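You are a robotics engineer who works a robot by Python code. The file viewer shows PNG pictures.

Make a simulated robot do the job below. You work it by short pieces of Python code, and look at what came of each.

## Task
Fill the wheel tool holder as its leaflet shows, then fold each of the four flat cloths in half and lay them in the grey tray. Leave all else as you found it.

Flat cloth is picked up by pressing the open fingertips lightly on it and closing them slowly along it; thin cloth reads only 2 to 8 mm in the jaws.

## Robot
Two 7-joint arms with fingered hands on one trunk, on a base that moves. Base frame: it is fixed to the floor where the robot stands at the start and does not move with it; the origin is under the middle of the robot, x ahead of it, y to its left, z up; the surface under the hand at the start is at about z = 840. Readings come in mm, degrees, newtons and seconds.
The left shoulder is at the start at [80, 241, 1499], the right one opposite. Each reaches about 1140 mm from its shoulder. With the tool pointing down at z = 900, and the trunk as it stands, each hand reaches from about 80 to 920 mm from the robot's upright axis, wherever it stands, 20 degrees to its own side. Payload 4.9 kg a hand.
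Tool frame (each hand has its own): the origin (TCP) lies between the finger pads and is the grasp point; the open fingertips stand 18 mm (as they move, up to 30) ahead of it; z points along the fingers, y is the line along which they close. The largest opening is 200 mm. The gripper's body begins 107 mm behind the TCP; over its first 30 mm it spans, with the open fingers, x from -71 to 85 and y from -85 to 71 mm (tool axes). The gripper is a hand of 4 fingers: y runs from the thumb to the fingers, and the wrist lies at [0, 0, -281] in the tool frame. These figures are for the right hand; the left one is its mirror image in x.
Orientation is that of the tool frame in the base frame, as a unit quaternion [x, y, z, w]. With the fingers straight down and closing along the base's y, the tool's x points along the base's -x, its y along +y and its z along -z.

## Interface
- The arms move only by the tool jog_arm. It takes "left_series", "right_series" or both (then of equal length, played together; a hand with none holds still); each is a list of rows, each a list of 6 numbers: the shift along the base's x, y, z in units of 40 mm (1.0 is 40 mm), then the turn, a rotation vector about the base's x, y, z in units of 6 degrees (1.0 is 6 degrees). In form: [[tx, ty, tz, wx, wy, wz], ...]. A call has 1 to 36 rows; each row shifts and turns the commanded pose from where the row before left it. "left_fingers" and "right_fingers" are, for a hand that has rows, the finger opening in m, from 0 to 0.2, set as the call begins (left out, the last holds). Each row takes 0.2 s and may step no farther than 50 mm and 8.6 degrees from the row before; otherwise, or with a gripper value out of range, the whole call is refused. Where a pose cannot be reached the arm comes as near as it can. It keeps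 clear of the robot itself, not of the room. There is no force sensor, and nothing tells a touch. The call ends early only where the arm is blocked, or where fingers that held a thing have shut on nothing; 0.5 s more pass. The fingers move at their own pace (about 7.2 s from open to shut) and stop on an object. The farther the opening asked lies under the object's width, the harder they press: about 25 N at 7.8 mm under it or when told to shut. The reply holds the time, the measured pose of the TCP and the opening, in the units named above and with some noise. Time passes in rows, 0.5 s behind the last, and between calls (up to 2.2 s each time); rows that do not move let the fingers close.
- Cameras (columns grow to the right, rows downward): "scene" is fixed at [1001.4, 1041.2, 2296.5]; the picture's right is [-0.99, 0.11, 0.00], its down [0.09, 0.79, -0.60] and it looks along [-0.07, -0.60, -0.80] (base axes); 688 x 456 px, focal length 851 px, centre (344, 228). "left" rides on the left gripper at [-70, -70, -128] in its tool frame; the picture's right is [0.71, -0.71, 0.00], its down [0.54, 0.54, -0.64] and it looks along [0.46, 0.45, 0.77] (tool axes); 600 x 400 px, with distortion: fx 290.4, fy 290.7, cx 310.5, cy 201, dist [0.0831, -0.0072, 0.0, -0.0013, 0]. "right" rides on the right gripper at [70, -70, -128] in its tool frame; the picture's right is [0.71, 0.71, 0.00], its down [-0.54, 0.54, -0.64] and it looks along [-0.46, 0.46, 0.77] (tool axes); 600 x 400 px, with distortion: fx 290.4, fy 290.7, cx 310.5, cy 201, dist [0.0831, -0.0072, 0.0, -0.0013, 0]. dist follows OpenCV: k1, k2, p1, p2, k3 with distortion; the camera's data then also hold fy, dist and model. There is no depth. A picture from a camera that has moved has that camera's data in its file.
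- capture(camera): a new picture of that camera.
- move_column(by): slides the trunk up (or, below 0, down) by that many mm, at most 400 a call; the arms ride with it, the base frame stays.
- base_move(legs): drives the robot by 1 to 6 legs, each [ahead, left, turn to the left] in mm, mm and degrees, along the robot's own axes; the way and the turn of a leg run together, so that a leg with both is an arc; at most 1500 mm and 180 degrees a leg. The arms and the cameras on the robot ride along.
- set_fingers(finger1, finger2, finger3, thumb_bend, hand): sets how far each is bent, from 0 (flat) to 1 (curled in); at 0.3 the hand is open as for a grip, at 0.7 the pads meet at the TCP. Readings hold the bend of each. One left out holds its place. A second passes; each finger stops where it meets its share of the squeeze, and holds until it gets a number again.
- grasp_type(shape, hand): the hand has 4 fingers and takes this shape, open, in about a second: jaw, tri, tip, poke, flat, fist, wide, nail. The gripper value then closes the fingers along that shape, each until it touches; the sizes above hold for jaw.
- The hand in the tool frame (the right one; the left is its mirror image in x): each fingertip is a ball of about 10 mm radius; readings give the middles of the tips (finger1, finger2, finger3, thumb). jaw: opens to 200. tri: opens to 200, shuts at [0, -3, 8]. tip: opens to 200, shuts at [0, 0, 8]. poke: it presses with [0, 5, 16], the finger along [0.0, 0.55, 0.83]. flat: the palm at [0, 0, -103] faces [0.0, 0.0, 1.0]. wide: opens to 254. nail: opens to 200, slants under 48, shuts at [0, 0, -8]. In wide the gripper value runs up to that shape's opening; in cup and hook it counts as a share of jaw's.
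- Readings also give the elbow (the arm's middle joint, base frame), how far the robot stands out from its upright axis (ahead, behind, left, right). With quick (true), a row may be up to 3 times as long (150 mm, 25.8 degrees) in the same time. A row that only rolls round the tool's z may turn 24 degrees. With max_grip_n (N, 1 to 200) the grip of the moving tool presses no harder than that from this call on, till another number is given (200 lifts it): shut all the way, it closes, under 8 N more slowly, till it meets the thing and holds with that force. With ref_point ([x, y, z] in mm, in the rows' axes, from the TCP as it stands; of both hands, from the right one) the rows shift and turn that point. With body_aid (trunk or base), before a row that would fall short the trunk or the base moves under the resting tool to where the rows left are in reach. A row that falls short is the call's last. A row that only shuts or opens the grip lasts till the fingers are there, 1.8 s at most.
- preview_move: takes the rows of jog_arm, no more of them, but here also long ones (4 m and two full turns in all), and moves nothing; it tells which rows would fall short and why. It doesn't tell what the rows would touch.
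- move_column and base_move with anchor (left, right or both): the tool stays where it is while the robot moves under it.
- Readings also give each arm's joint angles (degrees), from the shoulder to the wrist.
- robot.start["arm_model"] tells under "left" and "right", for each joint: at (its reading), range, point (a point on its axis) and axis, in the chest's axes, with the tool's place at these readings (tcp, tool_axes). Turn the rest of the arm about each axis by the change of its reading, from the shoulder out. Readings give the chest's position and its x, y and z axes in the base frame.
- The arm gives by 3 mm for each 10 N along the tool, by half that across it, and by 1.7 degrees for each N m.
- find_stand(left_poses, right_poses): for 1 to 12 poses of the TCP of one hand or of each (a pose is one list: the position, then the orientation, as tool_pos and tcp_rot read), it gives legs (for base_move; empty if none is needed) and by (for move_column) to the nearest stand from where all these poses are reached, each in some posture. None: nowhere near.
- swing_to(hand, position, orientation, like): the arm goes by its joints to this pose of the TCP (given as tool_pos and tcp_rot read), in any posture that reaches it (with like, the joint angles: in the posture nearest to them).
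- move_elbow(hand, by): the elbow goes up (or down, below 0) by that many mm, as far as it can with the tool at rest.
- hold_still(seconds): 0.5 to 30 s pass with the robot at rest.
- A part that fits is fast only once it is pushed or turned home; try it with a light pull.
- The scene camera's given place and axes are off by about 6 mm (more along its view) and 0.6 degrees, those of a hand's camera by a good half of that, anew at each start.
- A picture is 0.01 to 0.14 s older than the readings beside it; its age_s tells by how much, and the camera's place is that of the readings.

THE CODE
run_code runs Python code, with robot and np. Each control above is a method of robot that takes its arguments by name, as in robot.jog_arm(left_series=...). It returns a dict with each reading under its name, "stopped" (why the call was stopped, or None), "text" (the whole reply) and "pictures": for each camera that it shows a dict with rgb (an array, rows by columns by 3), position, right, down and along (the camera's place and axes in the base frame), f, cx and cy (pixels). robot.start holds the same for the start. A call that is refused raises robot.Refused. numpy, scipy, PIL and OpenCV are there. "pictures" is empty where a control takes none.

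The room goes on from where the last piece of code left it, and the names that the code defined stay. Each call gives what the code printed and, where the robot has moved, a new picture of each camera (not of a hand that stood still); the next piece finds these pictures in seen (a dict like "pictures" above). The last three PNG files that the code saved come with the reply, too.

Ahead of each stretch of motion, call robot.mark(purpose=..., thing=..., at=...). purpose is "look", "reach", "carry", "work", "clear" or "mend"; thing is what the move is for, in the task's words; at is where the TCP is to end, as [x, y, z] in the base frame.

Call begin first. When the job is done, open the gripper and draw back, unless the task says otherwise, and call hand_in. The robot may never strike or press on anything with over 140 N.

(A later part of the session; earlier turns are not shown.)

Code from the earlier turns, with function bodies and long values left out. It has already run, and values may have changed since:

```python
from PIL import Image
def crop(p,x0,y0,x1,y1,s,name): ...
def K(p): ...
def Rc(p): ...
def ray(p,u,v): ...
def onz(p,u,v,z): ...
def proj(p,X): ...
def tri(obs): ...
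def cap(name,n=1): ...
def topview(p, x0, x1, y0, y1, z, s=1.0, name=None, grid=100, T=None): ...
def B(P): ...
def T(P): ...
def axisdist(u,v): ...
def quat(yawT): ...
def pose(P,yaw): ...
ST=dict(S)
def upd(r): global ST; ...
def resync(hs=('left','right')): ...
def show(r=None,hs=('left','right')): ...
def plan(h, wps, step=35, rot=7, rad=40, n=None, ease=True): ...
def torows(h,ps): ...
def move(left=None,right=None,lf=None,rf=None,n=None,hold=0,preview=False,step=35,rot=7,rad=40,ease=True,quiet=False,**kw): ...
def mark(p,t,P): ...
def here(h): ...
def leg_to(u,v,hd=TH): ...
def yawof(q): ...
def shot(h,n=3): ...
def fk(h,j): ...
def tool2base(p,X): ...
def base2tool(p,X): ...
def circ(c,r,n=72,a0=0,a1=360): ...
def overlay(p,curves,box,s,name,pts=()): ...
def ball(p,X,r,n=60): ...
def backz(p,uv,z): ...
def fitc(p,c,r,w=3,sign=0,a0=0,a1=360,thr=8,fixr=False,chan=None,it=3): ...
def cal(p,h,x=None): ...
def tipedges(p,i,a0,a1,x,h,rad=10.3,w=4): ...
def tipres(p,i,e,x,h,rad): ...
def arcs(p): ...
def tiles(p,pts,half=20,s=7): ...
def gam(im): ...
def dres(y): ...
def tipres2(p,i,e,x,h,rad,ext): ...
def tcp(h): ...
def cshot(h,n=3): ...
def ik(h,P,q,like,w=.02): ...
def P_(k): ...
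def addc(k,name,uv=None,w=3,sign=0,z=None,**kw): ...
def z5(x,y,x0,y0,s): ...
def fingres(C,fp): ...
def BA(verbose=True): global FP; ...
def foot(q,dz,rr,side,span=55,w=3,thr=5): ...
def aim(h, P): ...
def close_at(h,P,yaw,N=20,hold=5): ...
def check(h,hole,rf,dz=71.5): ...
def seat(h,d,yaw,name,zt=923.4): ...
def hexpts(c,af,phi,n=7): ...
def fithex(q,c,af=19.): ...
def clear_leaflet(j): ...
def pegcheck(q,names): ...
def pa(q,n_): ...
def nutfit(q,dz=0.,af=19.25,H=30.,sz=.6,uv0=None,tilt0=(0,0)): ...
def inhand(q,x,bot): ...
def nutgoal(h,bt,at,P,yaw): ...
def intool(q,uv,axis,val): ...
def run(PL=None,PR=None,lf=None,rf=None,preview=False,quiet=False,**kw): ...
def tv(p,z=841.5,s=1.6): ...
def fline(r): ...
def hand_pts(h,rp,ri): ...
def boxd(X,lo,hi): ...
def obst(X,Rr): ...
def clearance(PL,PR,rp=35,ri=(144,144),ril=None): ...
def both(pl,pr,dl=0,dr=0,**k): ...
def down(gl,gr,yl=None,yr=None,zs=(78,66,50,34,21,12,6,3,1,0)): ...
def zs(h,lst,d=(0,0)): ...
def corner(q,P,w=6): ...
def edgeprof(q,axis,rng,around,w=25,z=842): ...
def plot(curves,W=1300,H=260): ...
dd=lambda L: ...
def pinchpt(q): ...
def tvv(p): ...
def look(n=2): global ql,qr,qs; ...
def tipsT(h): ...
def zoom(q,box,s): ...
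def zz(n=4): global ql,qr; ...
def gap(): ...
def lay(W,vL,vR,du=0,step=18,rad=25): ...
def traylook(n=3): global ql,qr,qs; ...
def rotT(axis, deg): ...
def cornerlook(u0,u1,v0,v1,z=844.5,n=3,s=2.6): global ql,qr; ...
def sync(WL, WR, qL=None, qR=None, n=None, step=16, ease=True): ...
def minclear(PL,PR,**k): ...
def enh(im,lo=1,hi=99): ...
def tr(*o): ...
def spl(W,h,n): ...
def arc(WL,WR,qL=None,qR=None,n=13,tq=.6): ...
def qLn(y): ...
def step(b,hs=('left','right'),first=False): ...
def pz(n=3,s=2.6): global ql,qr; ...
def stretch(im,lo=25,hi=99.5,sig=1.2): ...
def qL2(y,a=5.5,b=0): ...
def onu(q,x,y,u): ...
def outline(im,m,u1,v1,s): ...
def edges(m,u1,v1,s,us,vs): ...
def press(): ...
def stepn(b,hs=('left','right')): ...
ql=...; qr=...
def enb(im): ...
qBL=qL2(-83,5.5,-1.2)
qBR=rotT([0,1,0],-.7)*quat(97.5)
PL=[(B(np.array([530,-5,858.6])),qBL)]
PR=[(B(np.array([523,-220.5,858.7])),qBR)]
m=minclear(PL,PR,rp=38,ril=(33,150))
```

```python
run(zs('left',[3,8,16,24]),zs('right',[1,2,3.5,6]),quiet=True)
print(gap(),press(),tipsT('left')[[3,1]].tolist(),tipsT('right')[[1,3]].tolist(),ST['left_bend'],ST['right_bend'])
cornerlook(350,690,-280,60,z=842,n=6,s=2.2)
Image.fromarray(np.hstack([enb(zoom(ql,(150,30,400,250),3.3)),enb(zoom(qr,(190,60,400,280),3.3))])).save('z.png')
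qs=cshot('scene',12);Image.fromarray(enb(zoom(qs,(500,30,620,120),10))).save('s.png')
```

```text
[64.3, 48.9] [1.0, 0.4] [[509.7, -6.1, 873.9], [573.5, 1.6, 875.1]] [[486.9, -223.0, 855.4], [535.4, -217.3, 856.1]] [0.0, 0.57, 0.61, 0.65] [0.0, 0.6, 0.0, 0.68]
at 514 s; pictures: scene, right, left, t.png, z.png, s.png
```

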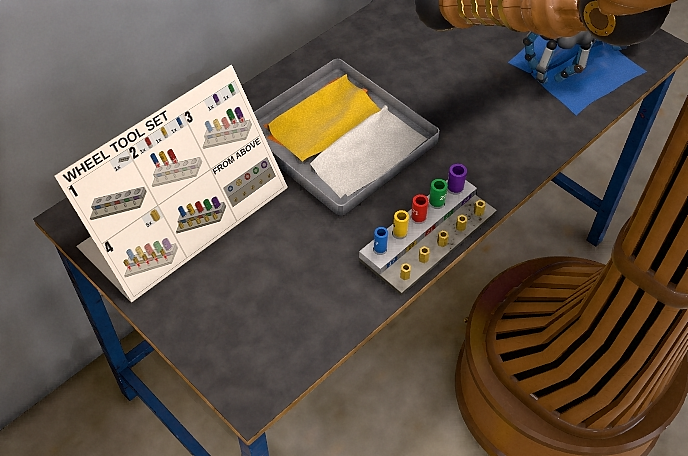

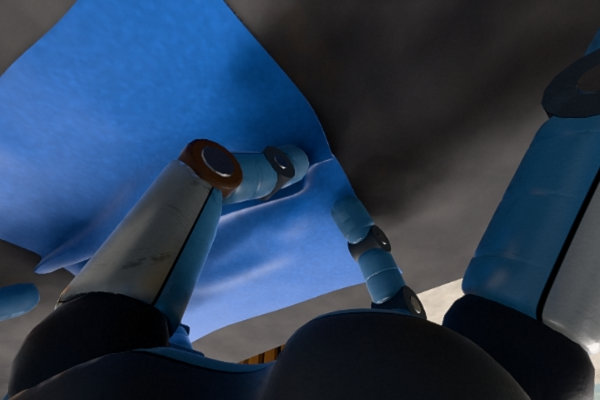

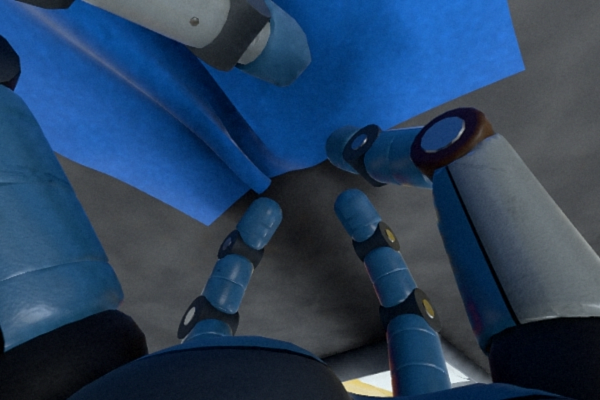

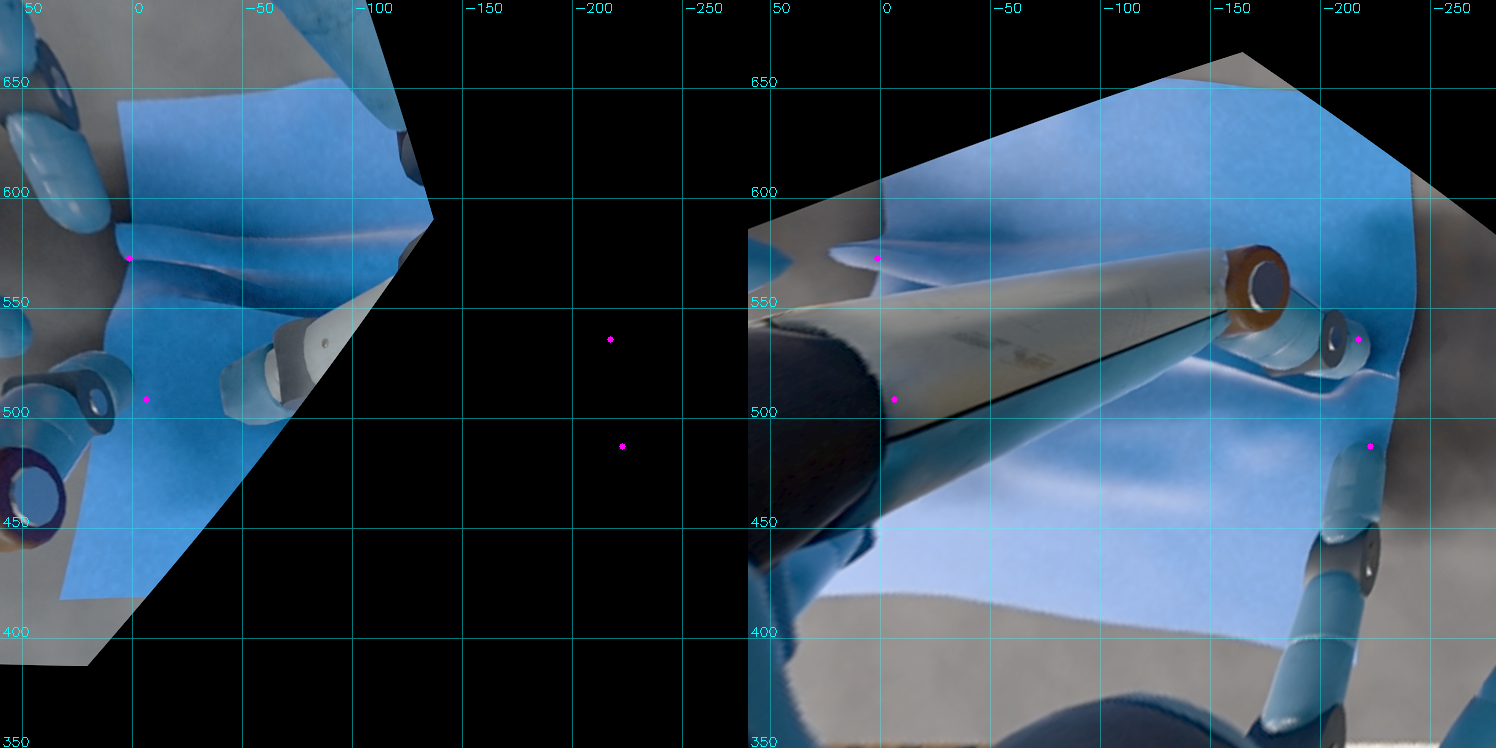

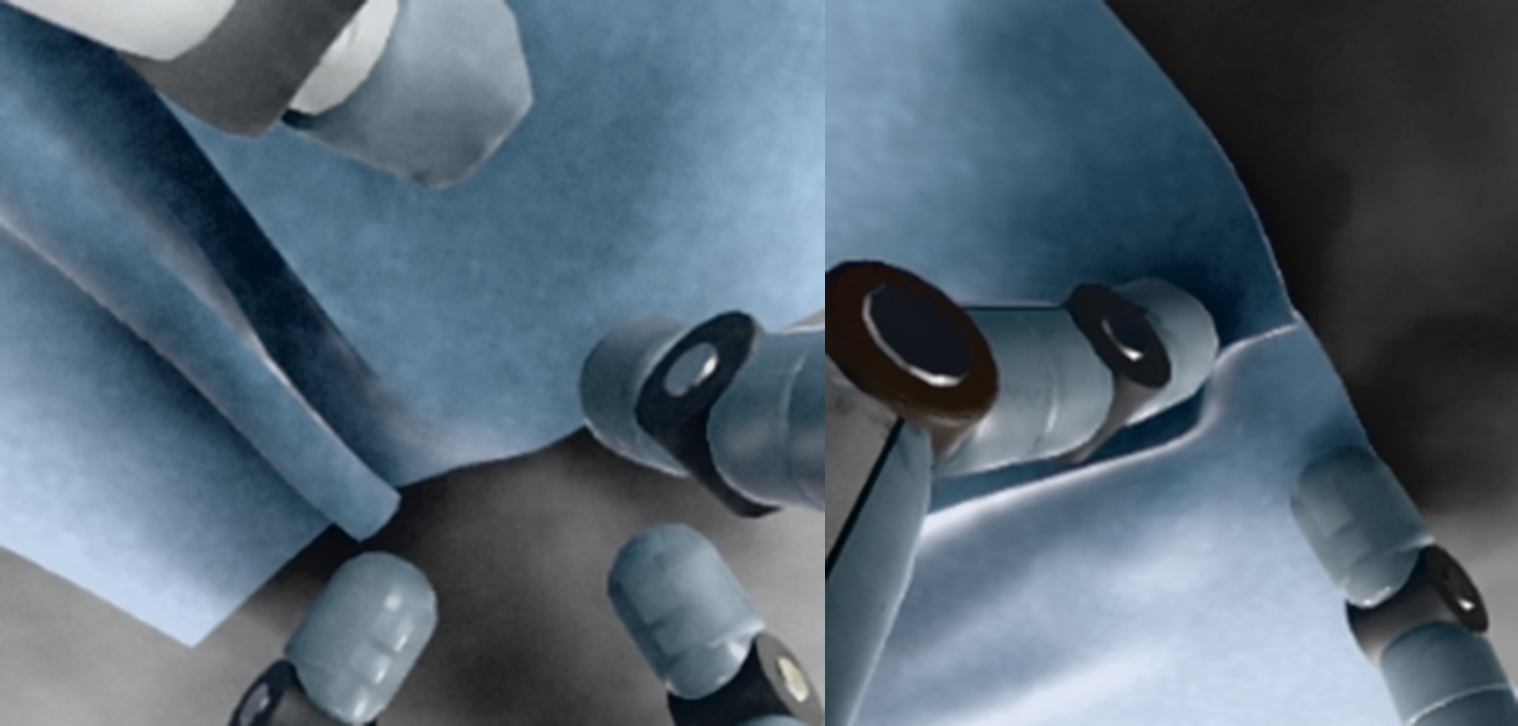

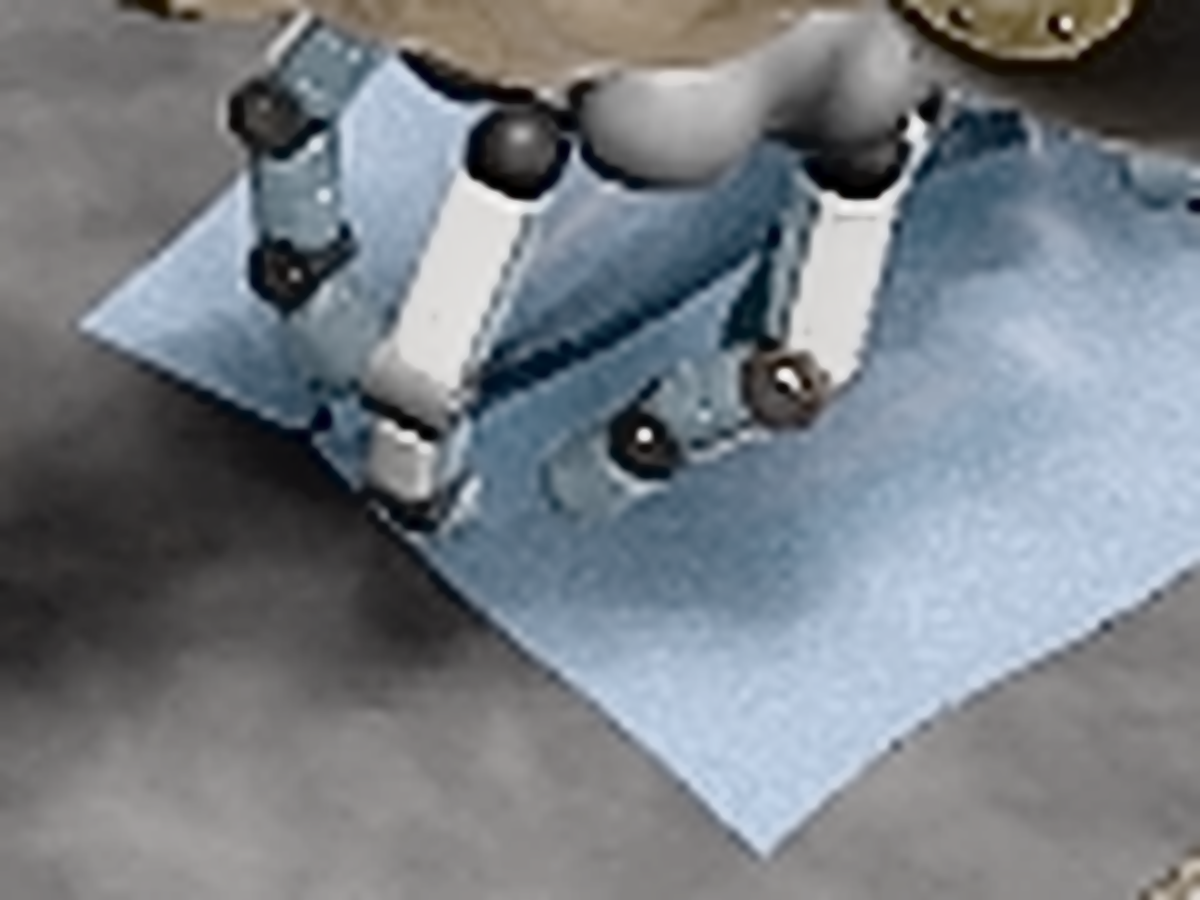

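```python
mark('mend','blue cloth',[531.5,-5,858.5])
upd(robot.set_fingers(finger2=.585,hand='right'));upd(robot.set_fingers(finger2=.66,thumb_bend=.695,hand='left'))
print(ST['left_fingertips'],ST['right_fingertips'])
qBL=qL2(-83,5.5,-3);qBR=rotT([0,1,0],.2)*quat(97.5)
PL=[(B(np.array([531.5,-5,z])),qBL) for z in (876,869,863,860,858.4)]
PR=[(B(np.array(p,float)),qBR) for p in ([524,-221,868],[528,-222,870],[531.5,-223,866],[532,-223,861],[532,-223,857.9])]
m=minclear(PL,PR,rp=38,ril=(33,150))
if m>=3:
    run(PL,PR,quiet=True)
    print(gap(),press(),tipsT('left')[[3,1]].tolist(),tipsT('right')[[1,3]].tolist())
    cornerlook(350,690,-280,60,z=842,n=4,s=2.2)
    Image.fromarray(np.hstack([enb(zoom(ql,(190,70,420,270),3.6)),enb(zoom(qr,(200,70,400,270),3.6))])).save('z.png')
```

```text
[[-149.6, 0.3, -17.5], [0.4, 25.8, 10.1], [32.2, 0.4, 7.5], [-0.6, -12.2, 8.2]] [[153.2, 0.1, -19.8], [-0.2, 40.0, 8.5], [-153.6, 0.2, -20.7], [0.6, -13.3, 8.4]]
{'hands': (0, 3)}
at 516 s; pictures: scene
```

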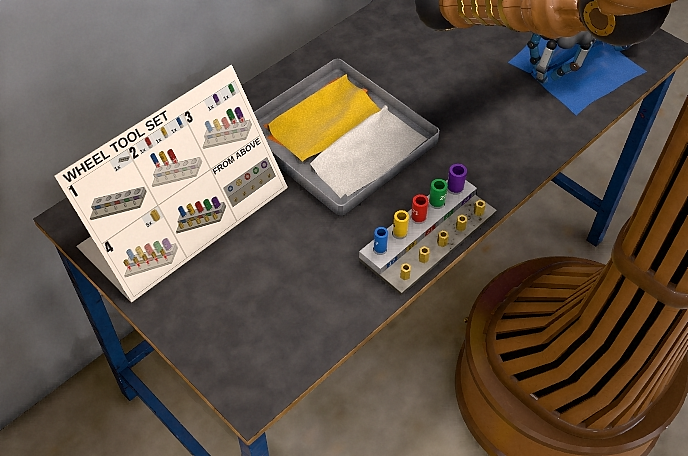

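```python
qBL=qL2(-81.5,5.5,-.5);qBR=rotT([0,1,0],.2)*quat(98.5)
PL=[(B(np.array([u,-5,z])),qBL) for u,z in ((533,876),(535.5,869),(536.5,863),(536.5,859.5),(536.5,857.3))]
PR=[(B(np.array(p,float)),qBR) for p in ([524,-221,868],[528,-221.5,870],[531.5,-222,866],[532,-222,861],[532,-222,857.9])]
m=minclear(PL,PR,rp=38,ril=(33,150))
if m>=3:
    upd(robot.set_fingers(finger2=.714,thumb_bend=.68,hand='left'));print(ST['left_fingertips'])
    run(PL,PR,quiet=True)
    print(gap(),press(),tipsT('left')[[3,1]].tolist(),tipsT('right')[[1,3]].tolist())
    cornerlook(350,690,-280,60,z=842,n=4,s=2.2)
    Image.fromarray(np.hstack([enb(zoom(ql,(190,70,420,270),3.6)),enb(zoom(qr,(200,70,400,270),3.6))])).save('z.png')
```

```text
{'hands': (12, 4)}
[[-149.6, 0.3, -17.5], [0.1, 8.6, 6.9], [32.2, 0.4, 7.5], [0.4, -13.7, 7.6]]
[21.6, 53.3] [2.2, 1.3] [[524.6, -6.0, 851.9], [546.1, -3.3, 852.9]] [[491.7, -226.0, 850.7], [544.5, -218.9, 850.8]]
at 519 s; pictures: scene, right, left, t.png, z.png
```

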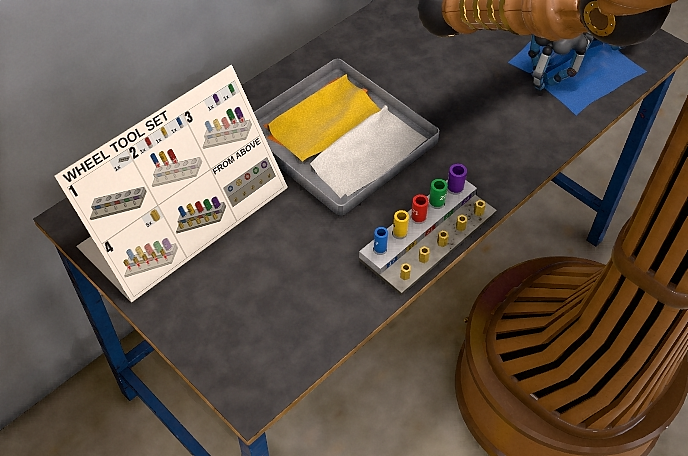

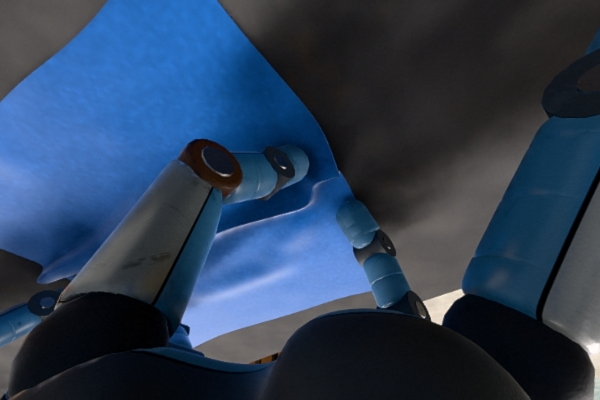

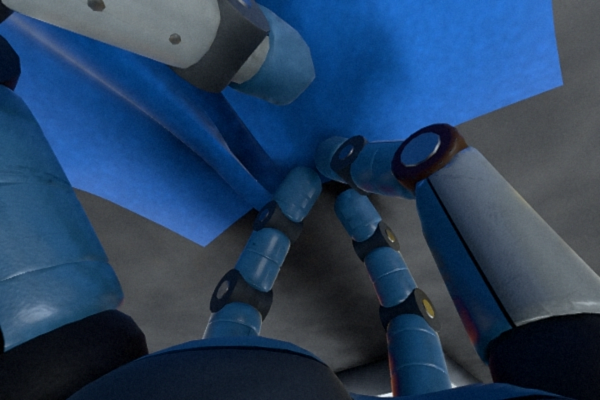

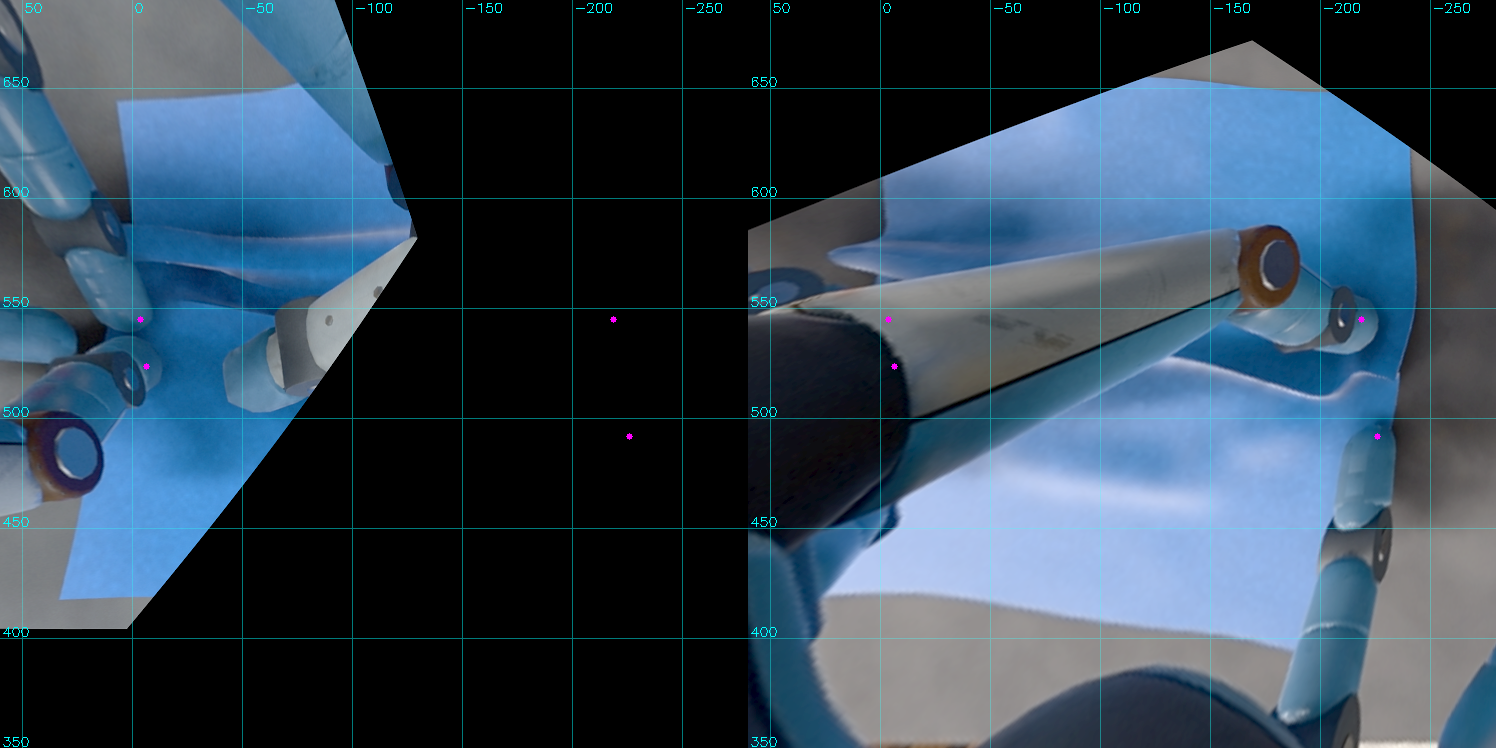

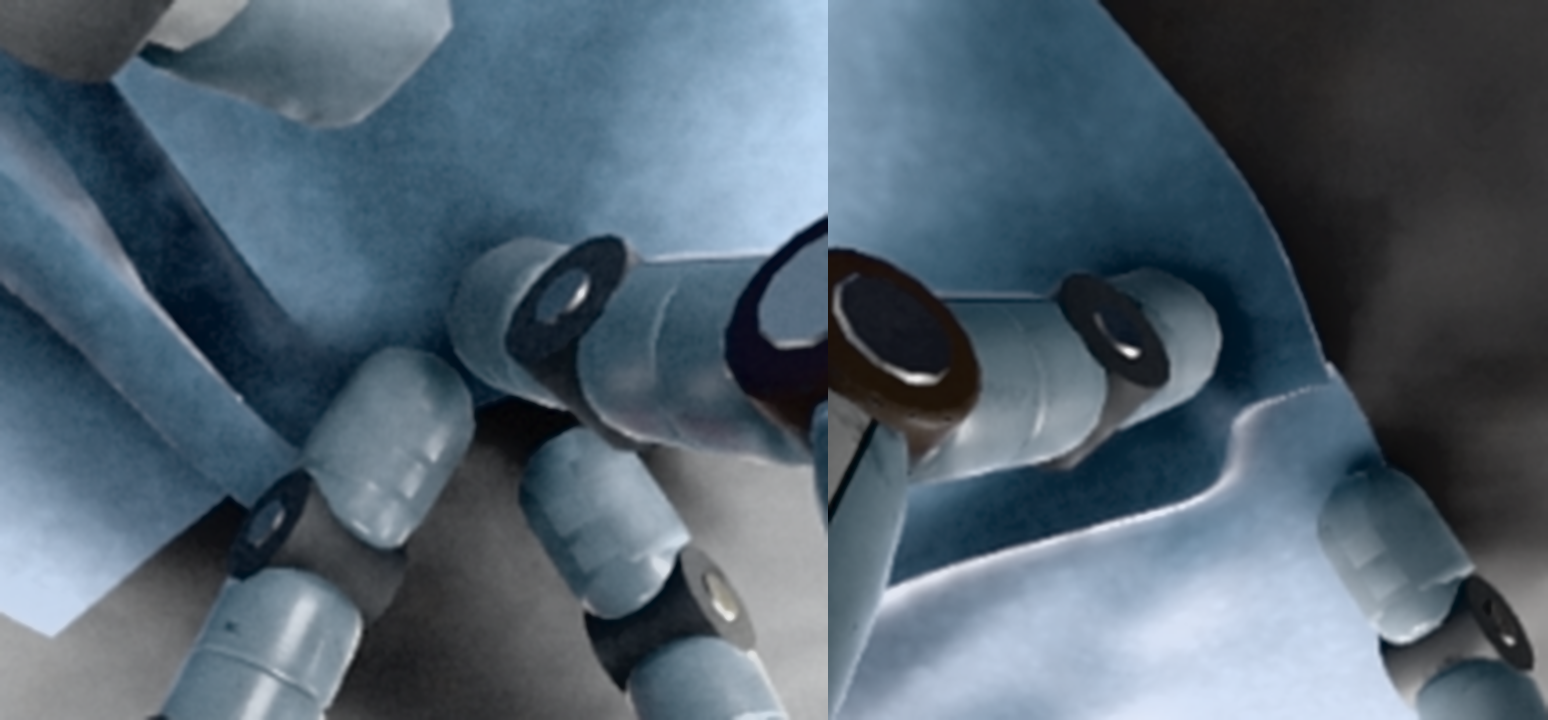

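```python
stepn(.51,('left',));print(ST['left_bend'],ST['right_bend'])
cornerlook(350,690,-280,60,z=842,n=4,s=2.2)
Image.fromarray(np.hstack([enb(zoom(ql,(190,50,450,270),3.3)),enb(zoom(qr,(200,70,400,290),3.3))])).save('z.png')
```

```text
0.51 [52.7, 54.6] [1.4, 1.0] [[493.9, -11.2, 851.4], [546.2, -4.8, 853.4]] [[491.9, -225.8, 851.7], [546.0, -218.2, 851.1]]
[0.0, 0.71, 0.61, 0.55] [0.0, 0.59, 0.0, 0.67]
at 520 s; pictures: scene, left, t.png, z.png
```

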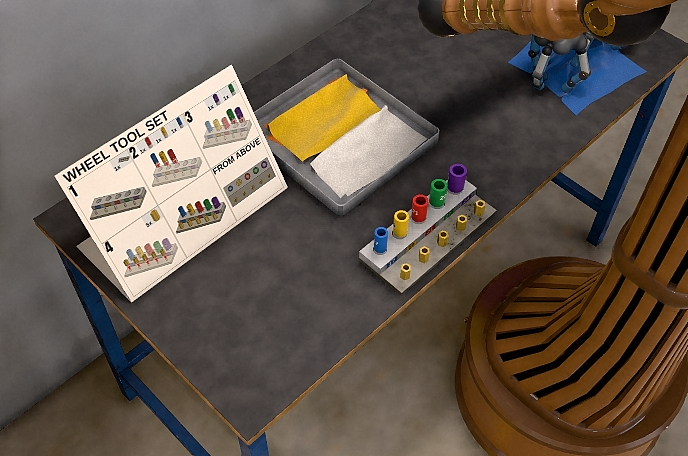

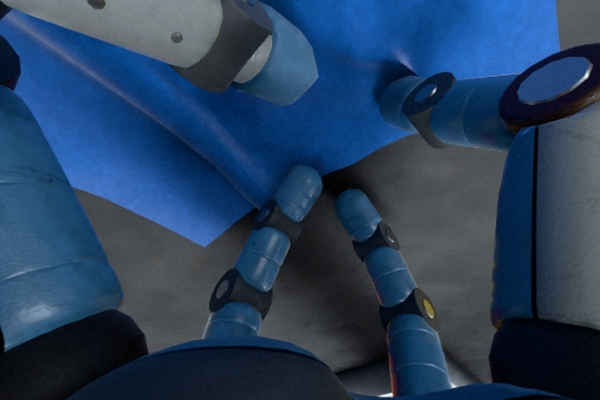

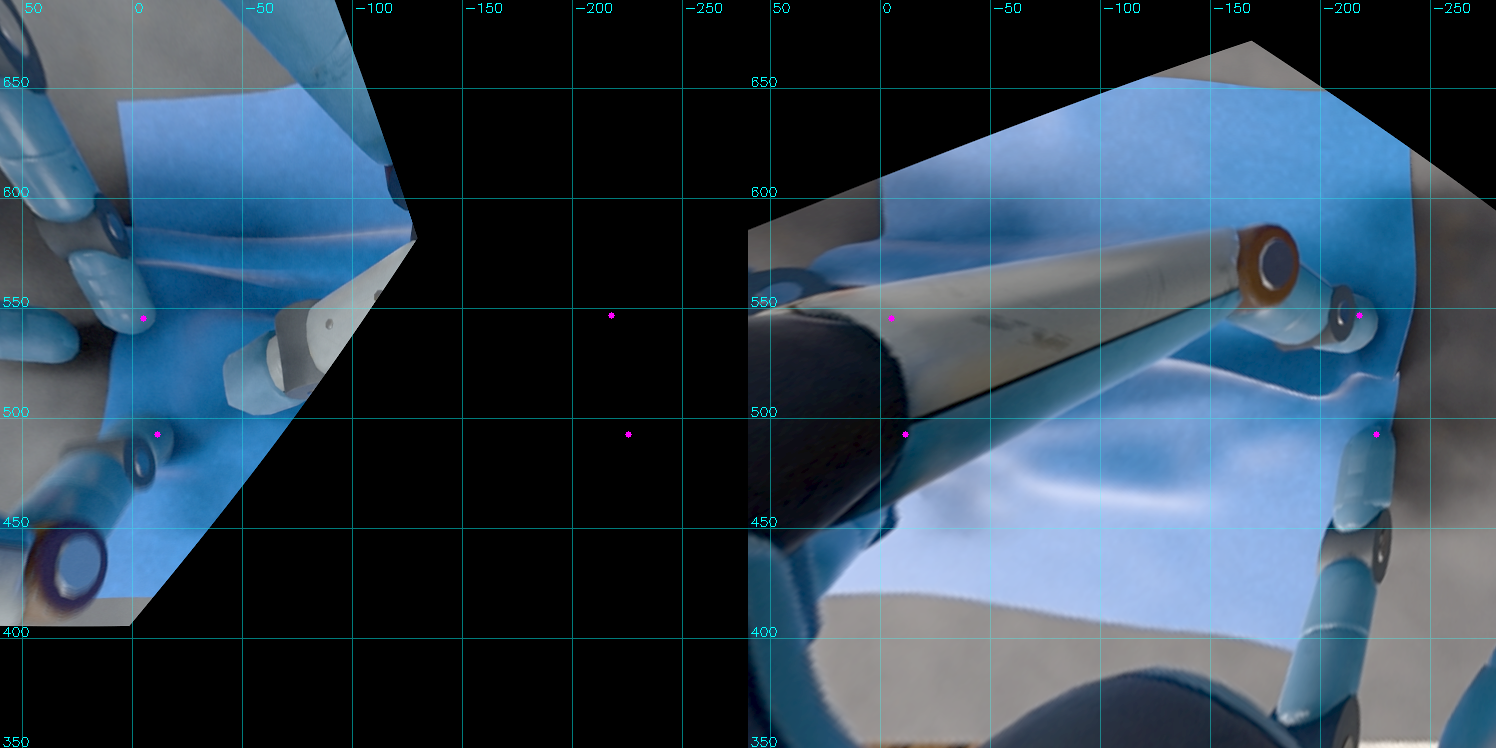

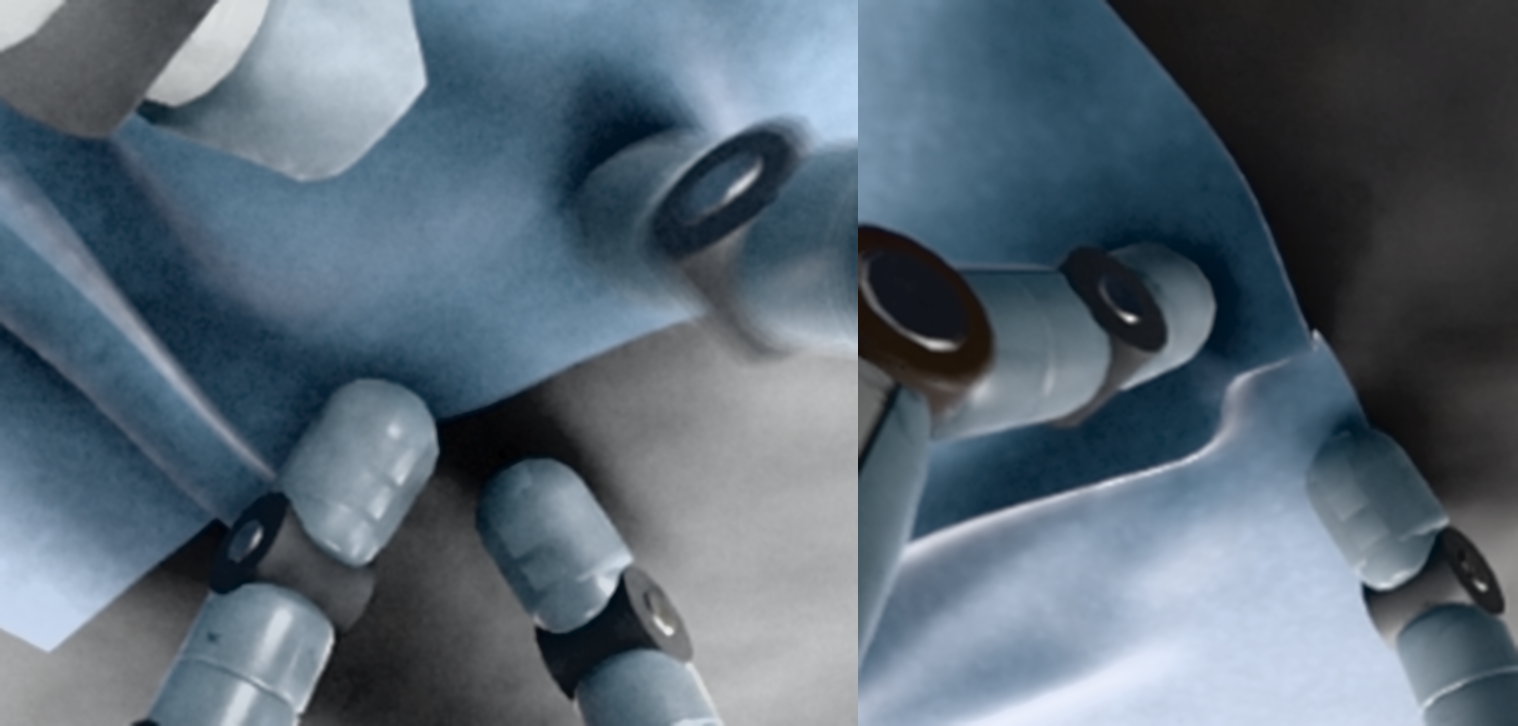

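```python
run(zs('left',[-1.]),None,quiet=True)
print(gap(),press(),tipsT('left')[[3,1]].tolist(),tipsT('right')[[1,3]].tolist(),ST['left_bend'],ST['right_bend'])
cornerlook(350,690,-280,60,z=842,n=6,s=2.2)
Image.fromarray(enb(zoom(ql,(150,0,600,280),3.3))).save('z.png')
qs=cshot('scene',12);Image.fromarray(enb(zoom(qs,(500,30,620,120),10))).save('s.png')
```

```text
[61.2, 53.1] [2.2, 1.8] [[485.7, -12.2, 851.1], [546.3, -3.7, 851.5]] [[492.2, -225.3, 851.9], [544.8, -217.8, 850.0]] [0.0, 0.71, 0.61, 0.51] [0.0, 0.58, 0.0, 0.68]
at 523 s; pictures: scene, t.png, z.png, s.png
```

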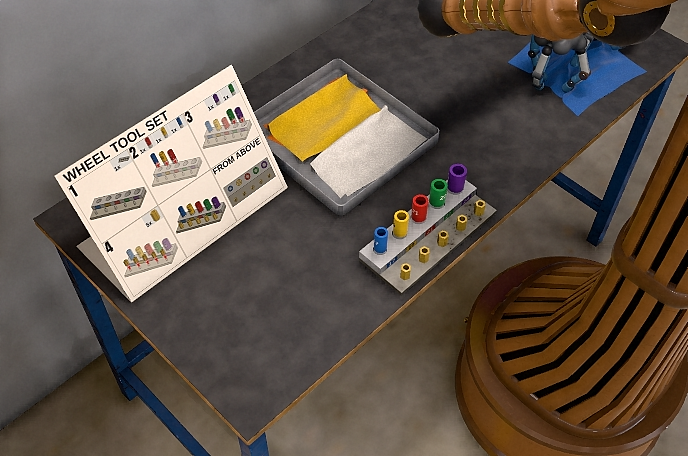

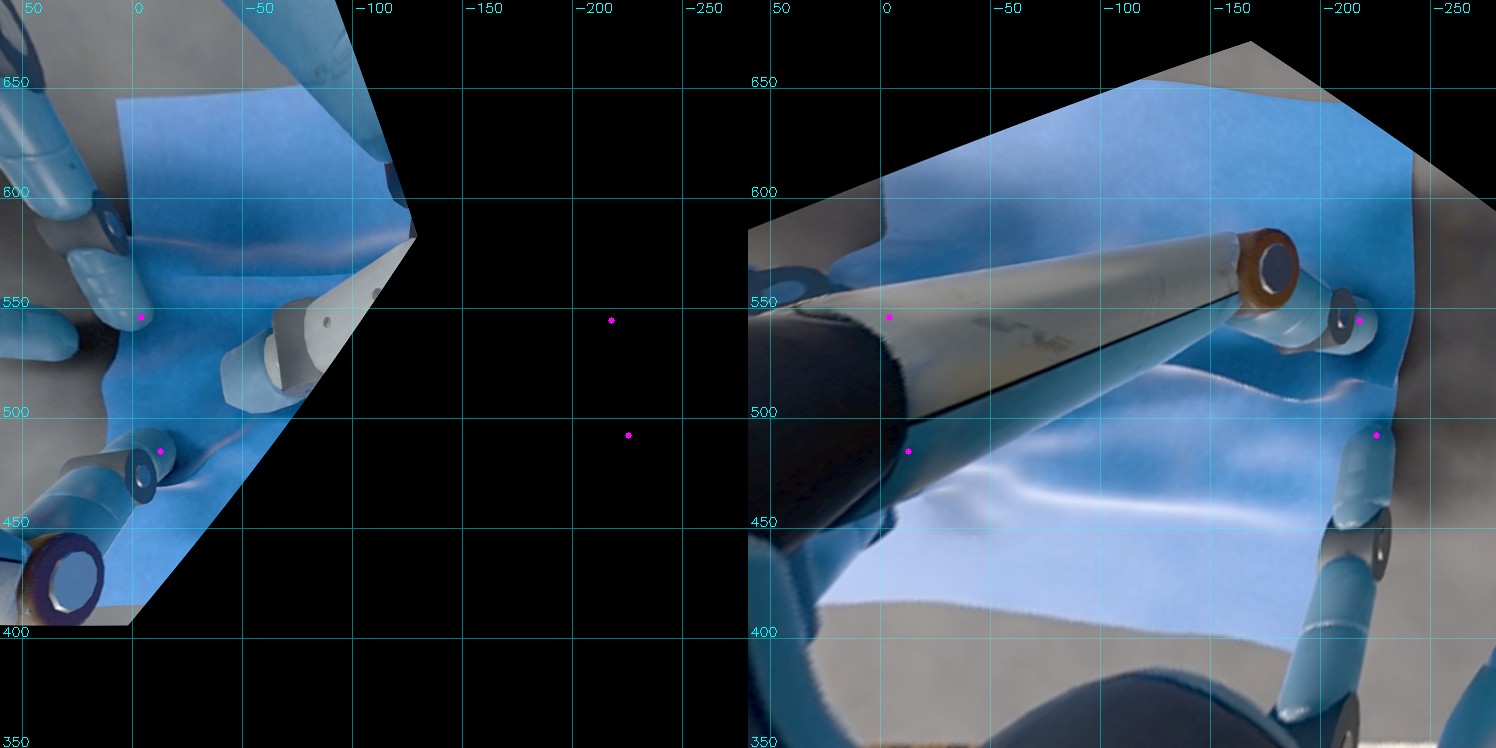

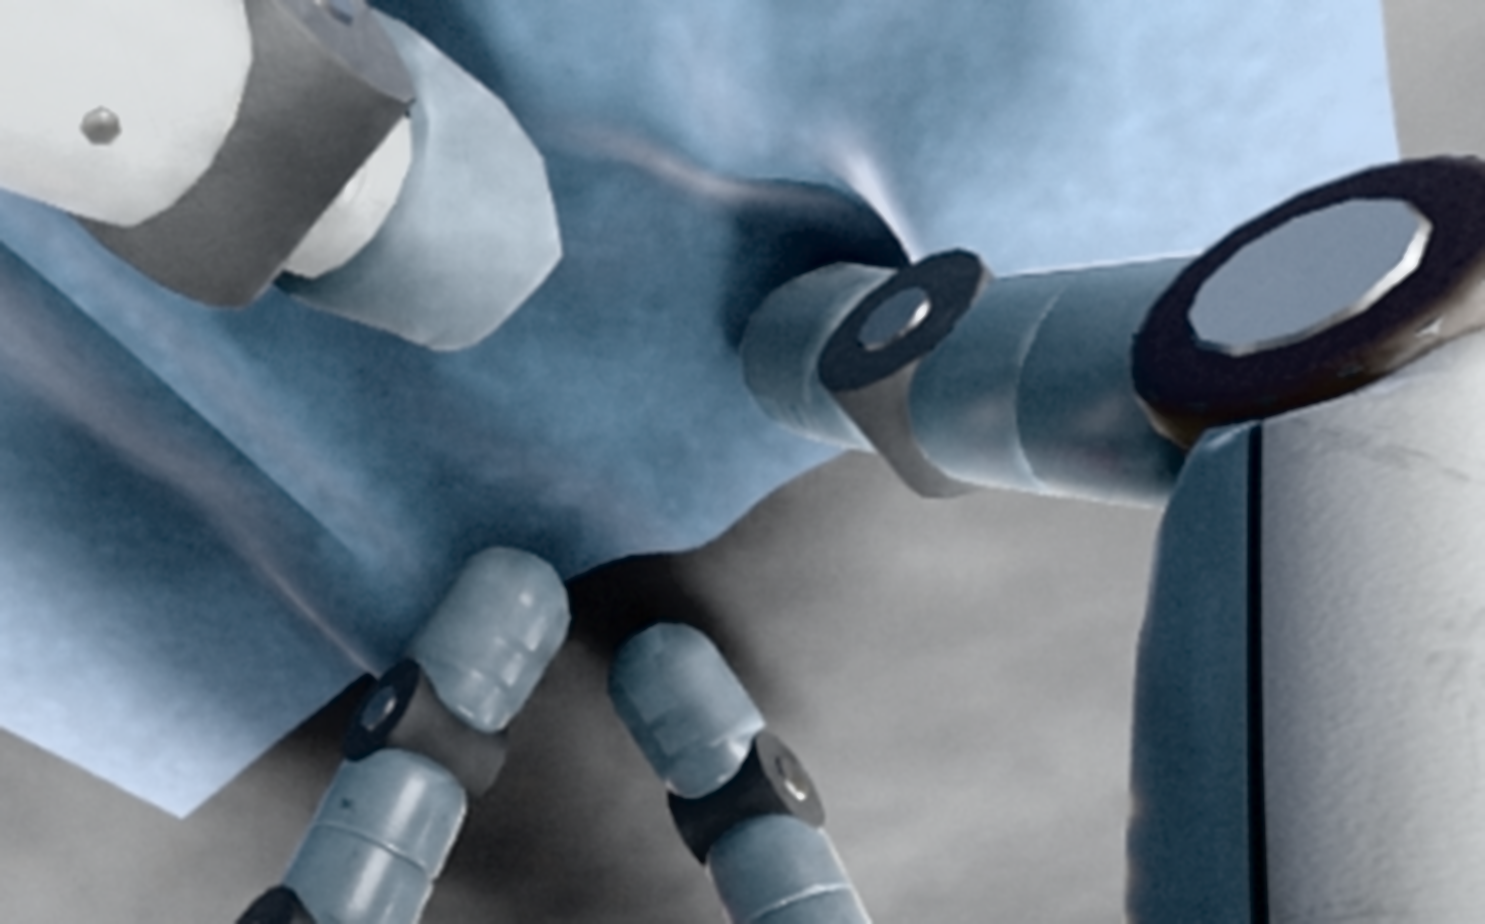

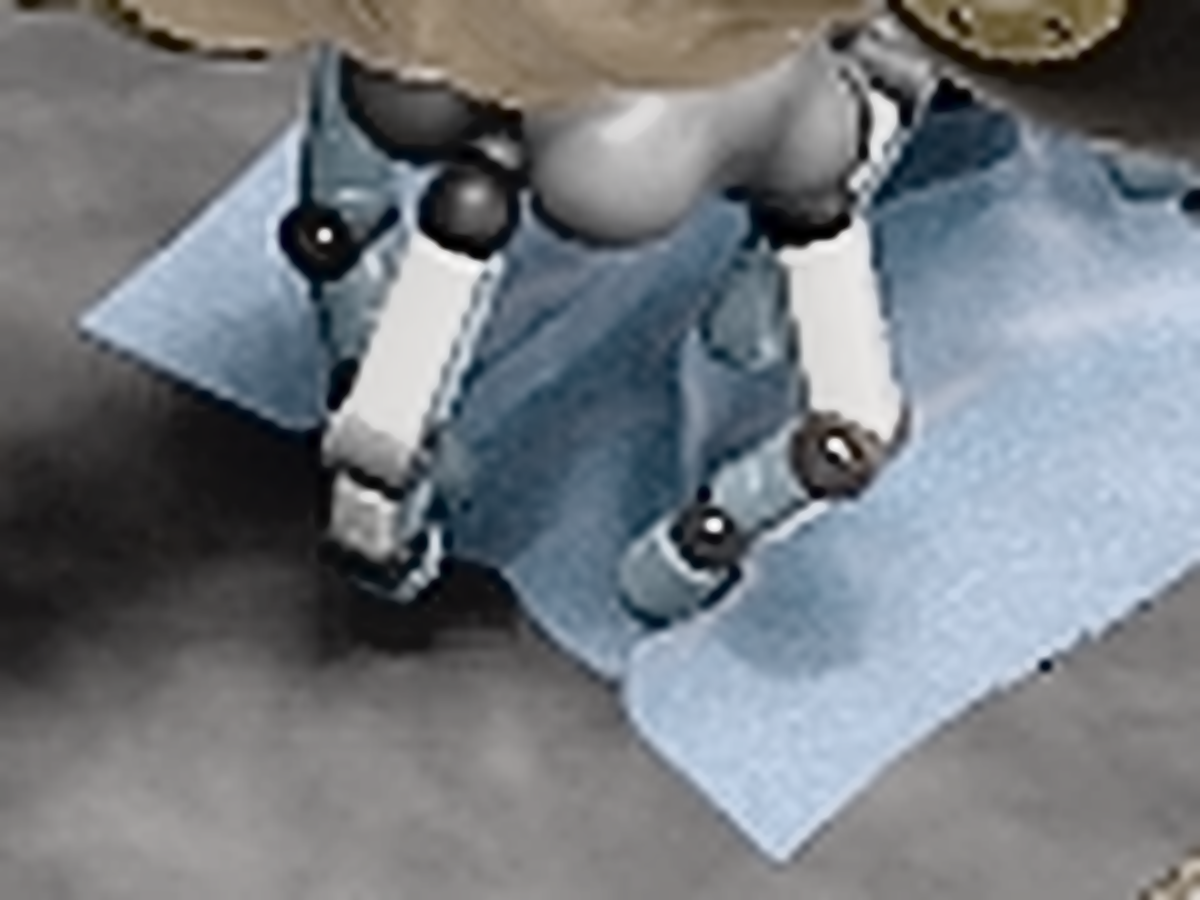

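```python
mark('work','blue cloth',here('left'))
stepn(.585,('left',));print(ST['left_bend'],ST['right_bend'])
cornerlook(350,690,-280,60,z=842,n=5,s=2.2)
Image.fromarray(np.hstack([enb(zoom(ql,(200,40,480,260),3.3)),enb(zoom(qr,(220,70,400,290),3.3))])).save('z.png')
qs=cshot('scene',12);Image.fromarray(enb(zoom(qs,(500,30,620,120),10))).save('s.png')
```

```text
0.585 [58.1, 48.9] [5.3, 0.9] [[487.4, -12.8, 851.4], [544.8, -3.7, 853.8]] [[493.7, -225.8, 852.2], [542.0, -218.1, 851.6]]
[0.0, 0.71, 0.61, 0.56] [0.0, 0.59, 0.0, 0.68]
at 525 s; pictures: scene, t.png, z.png, s.png
```

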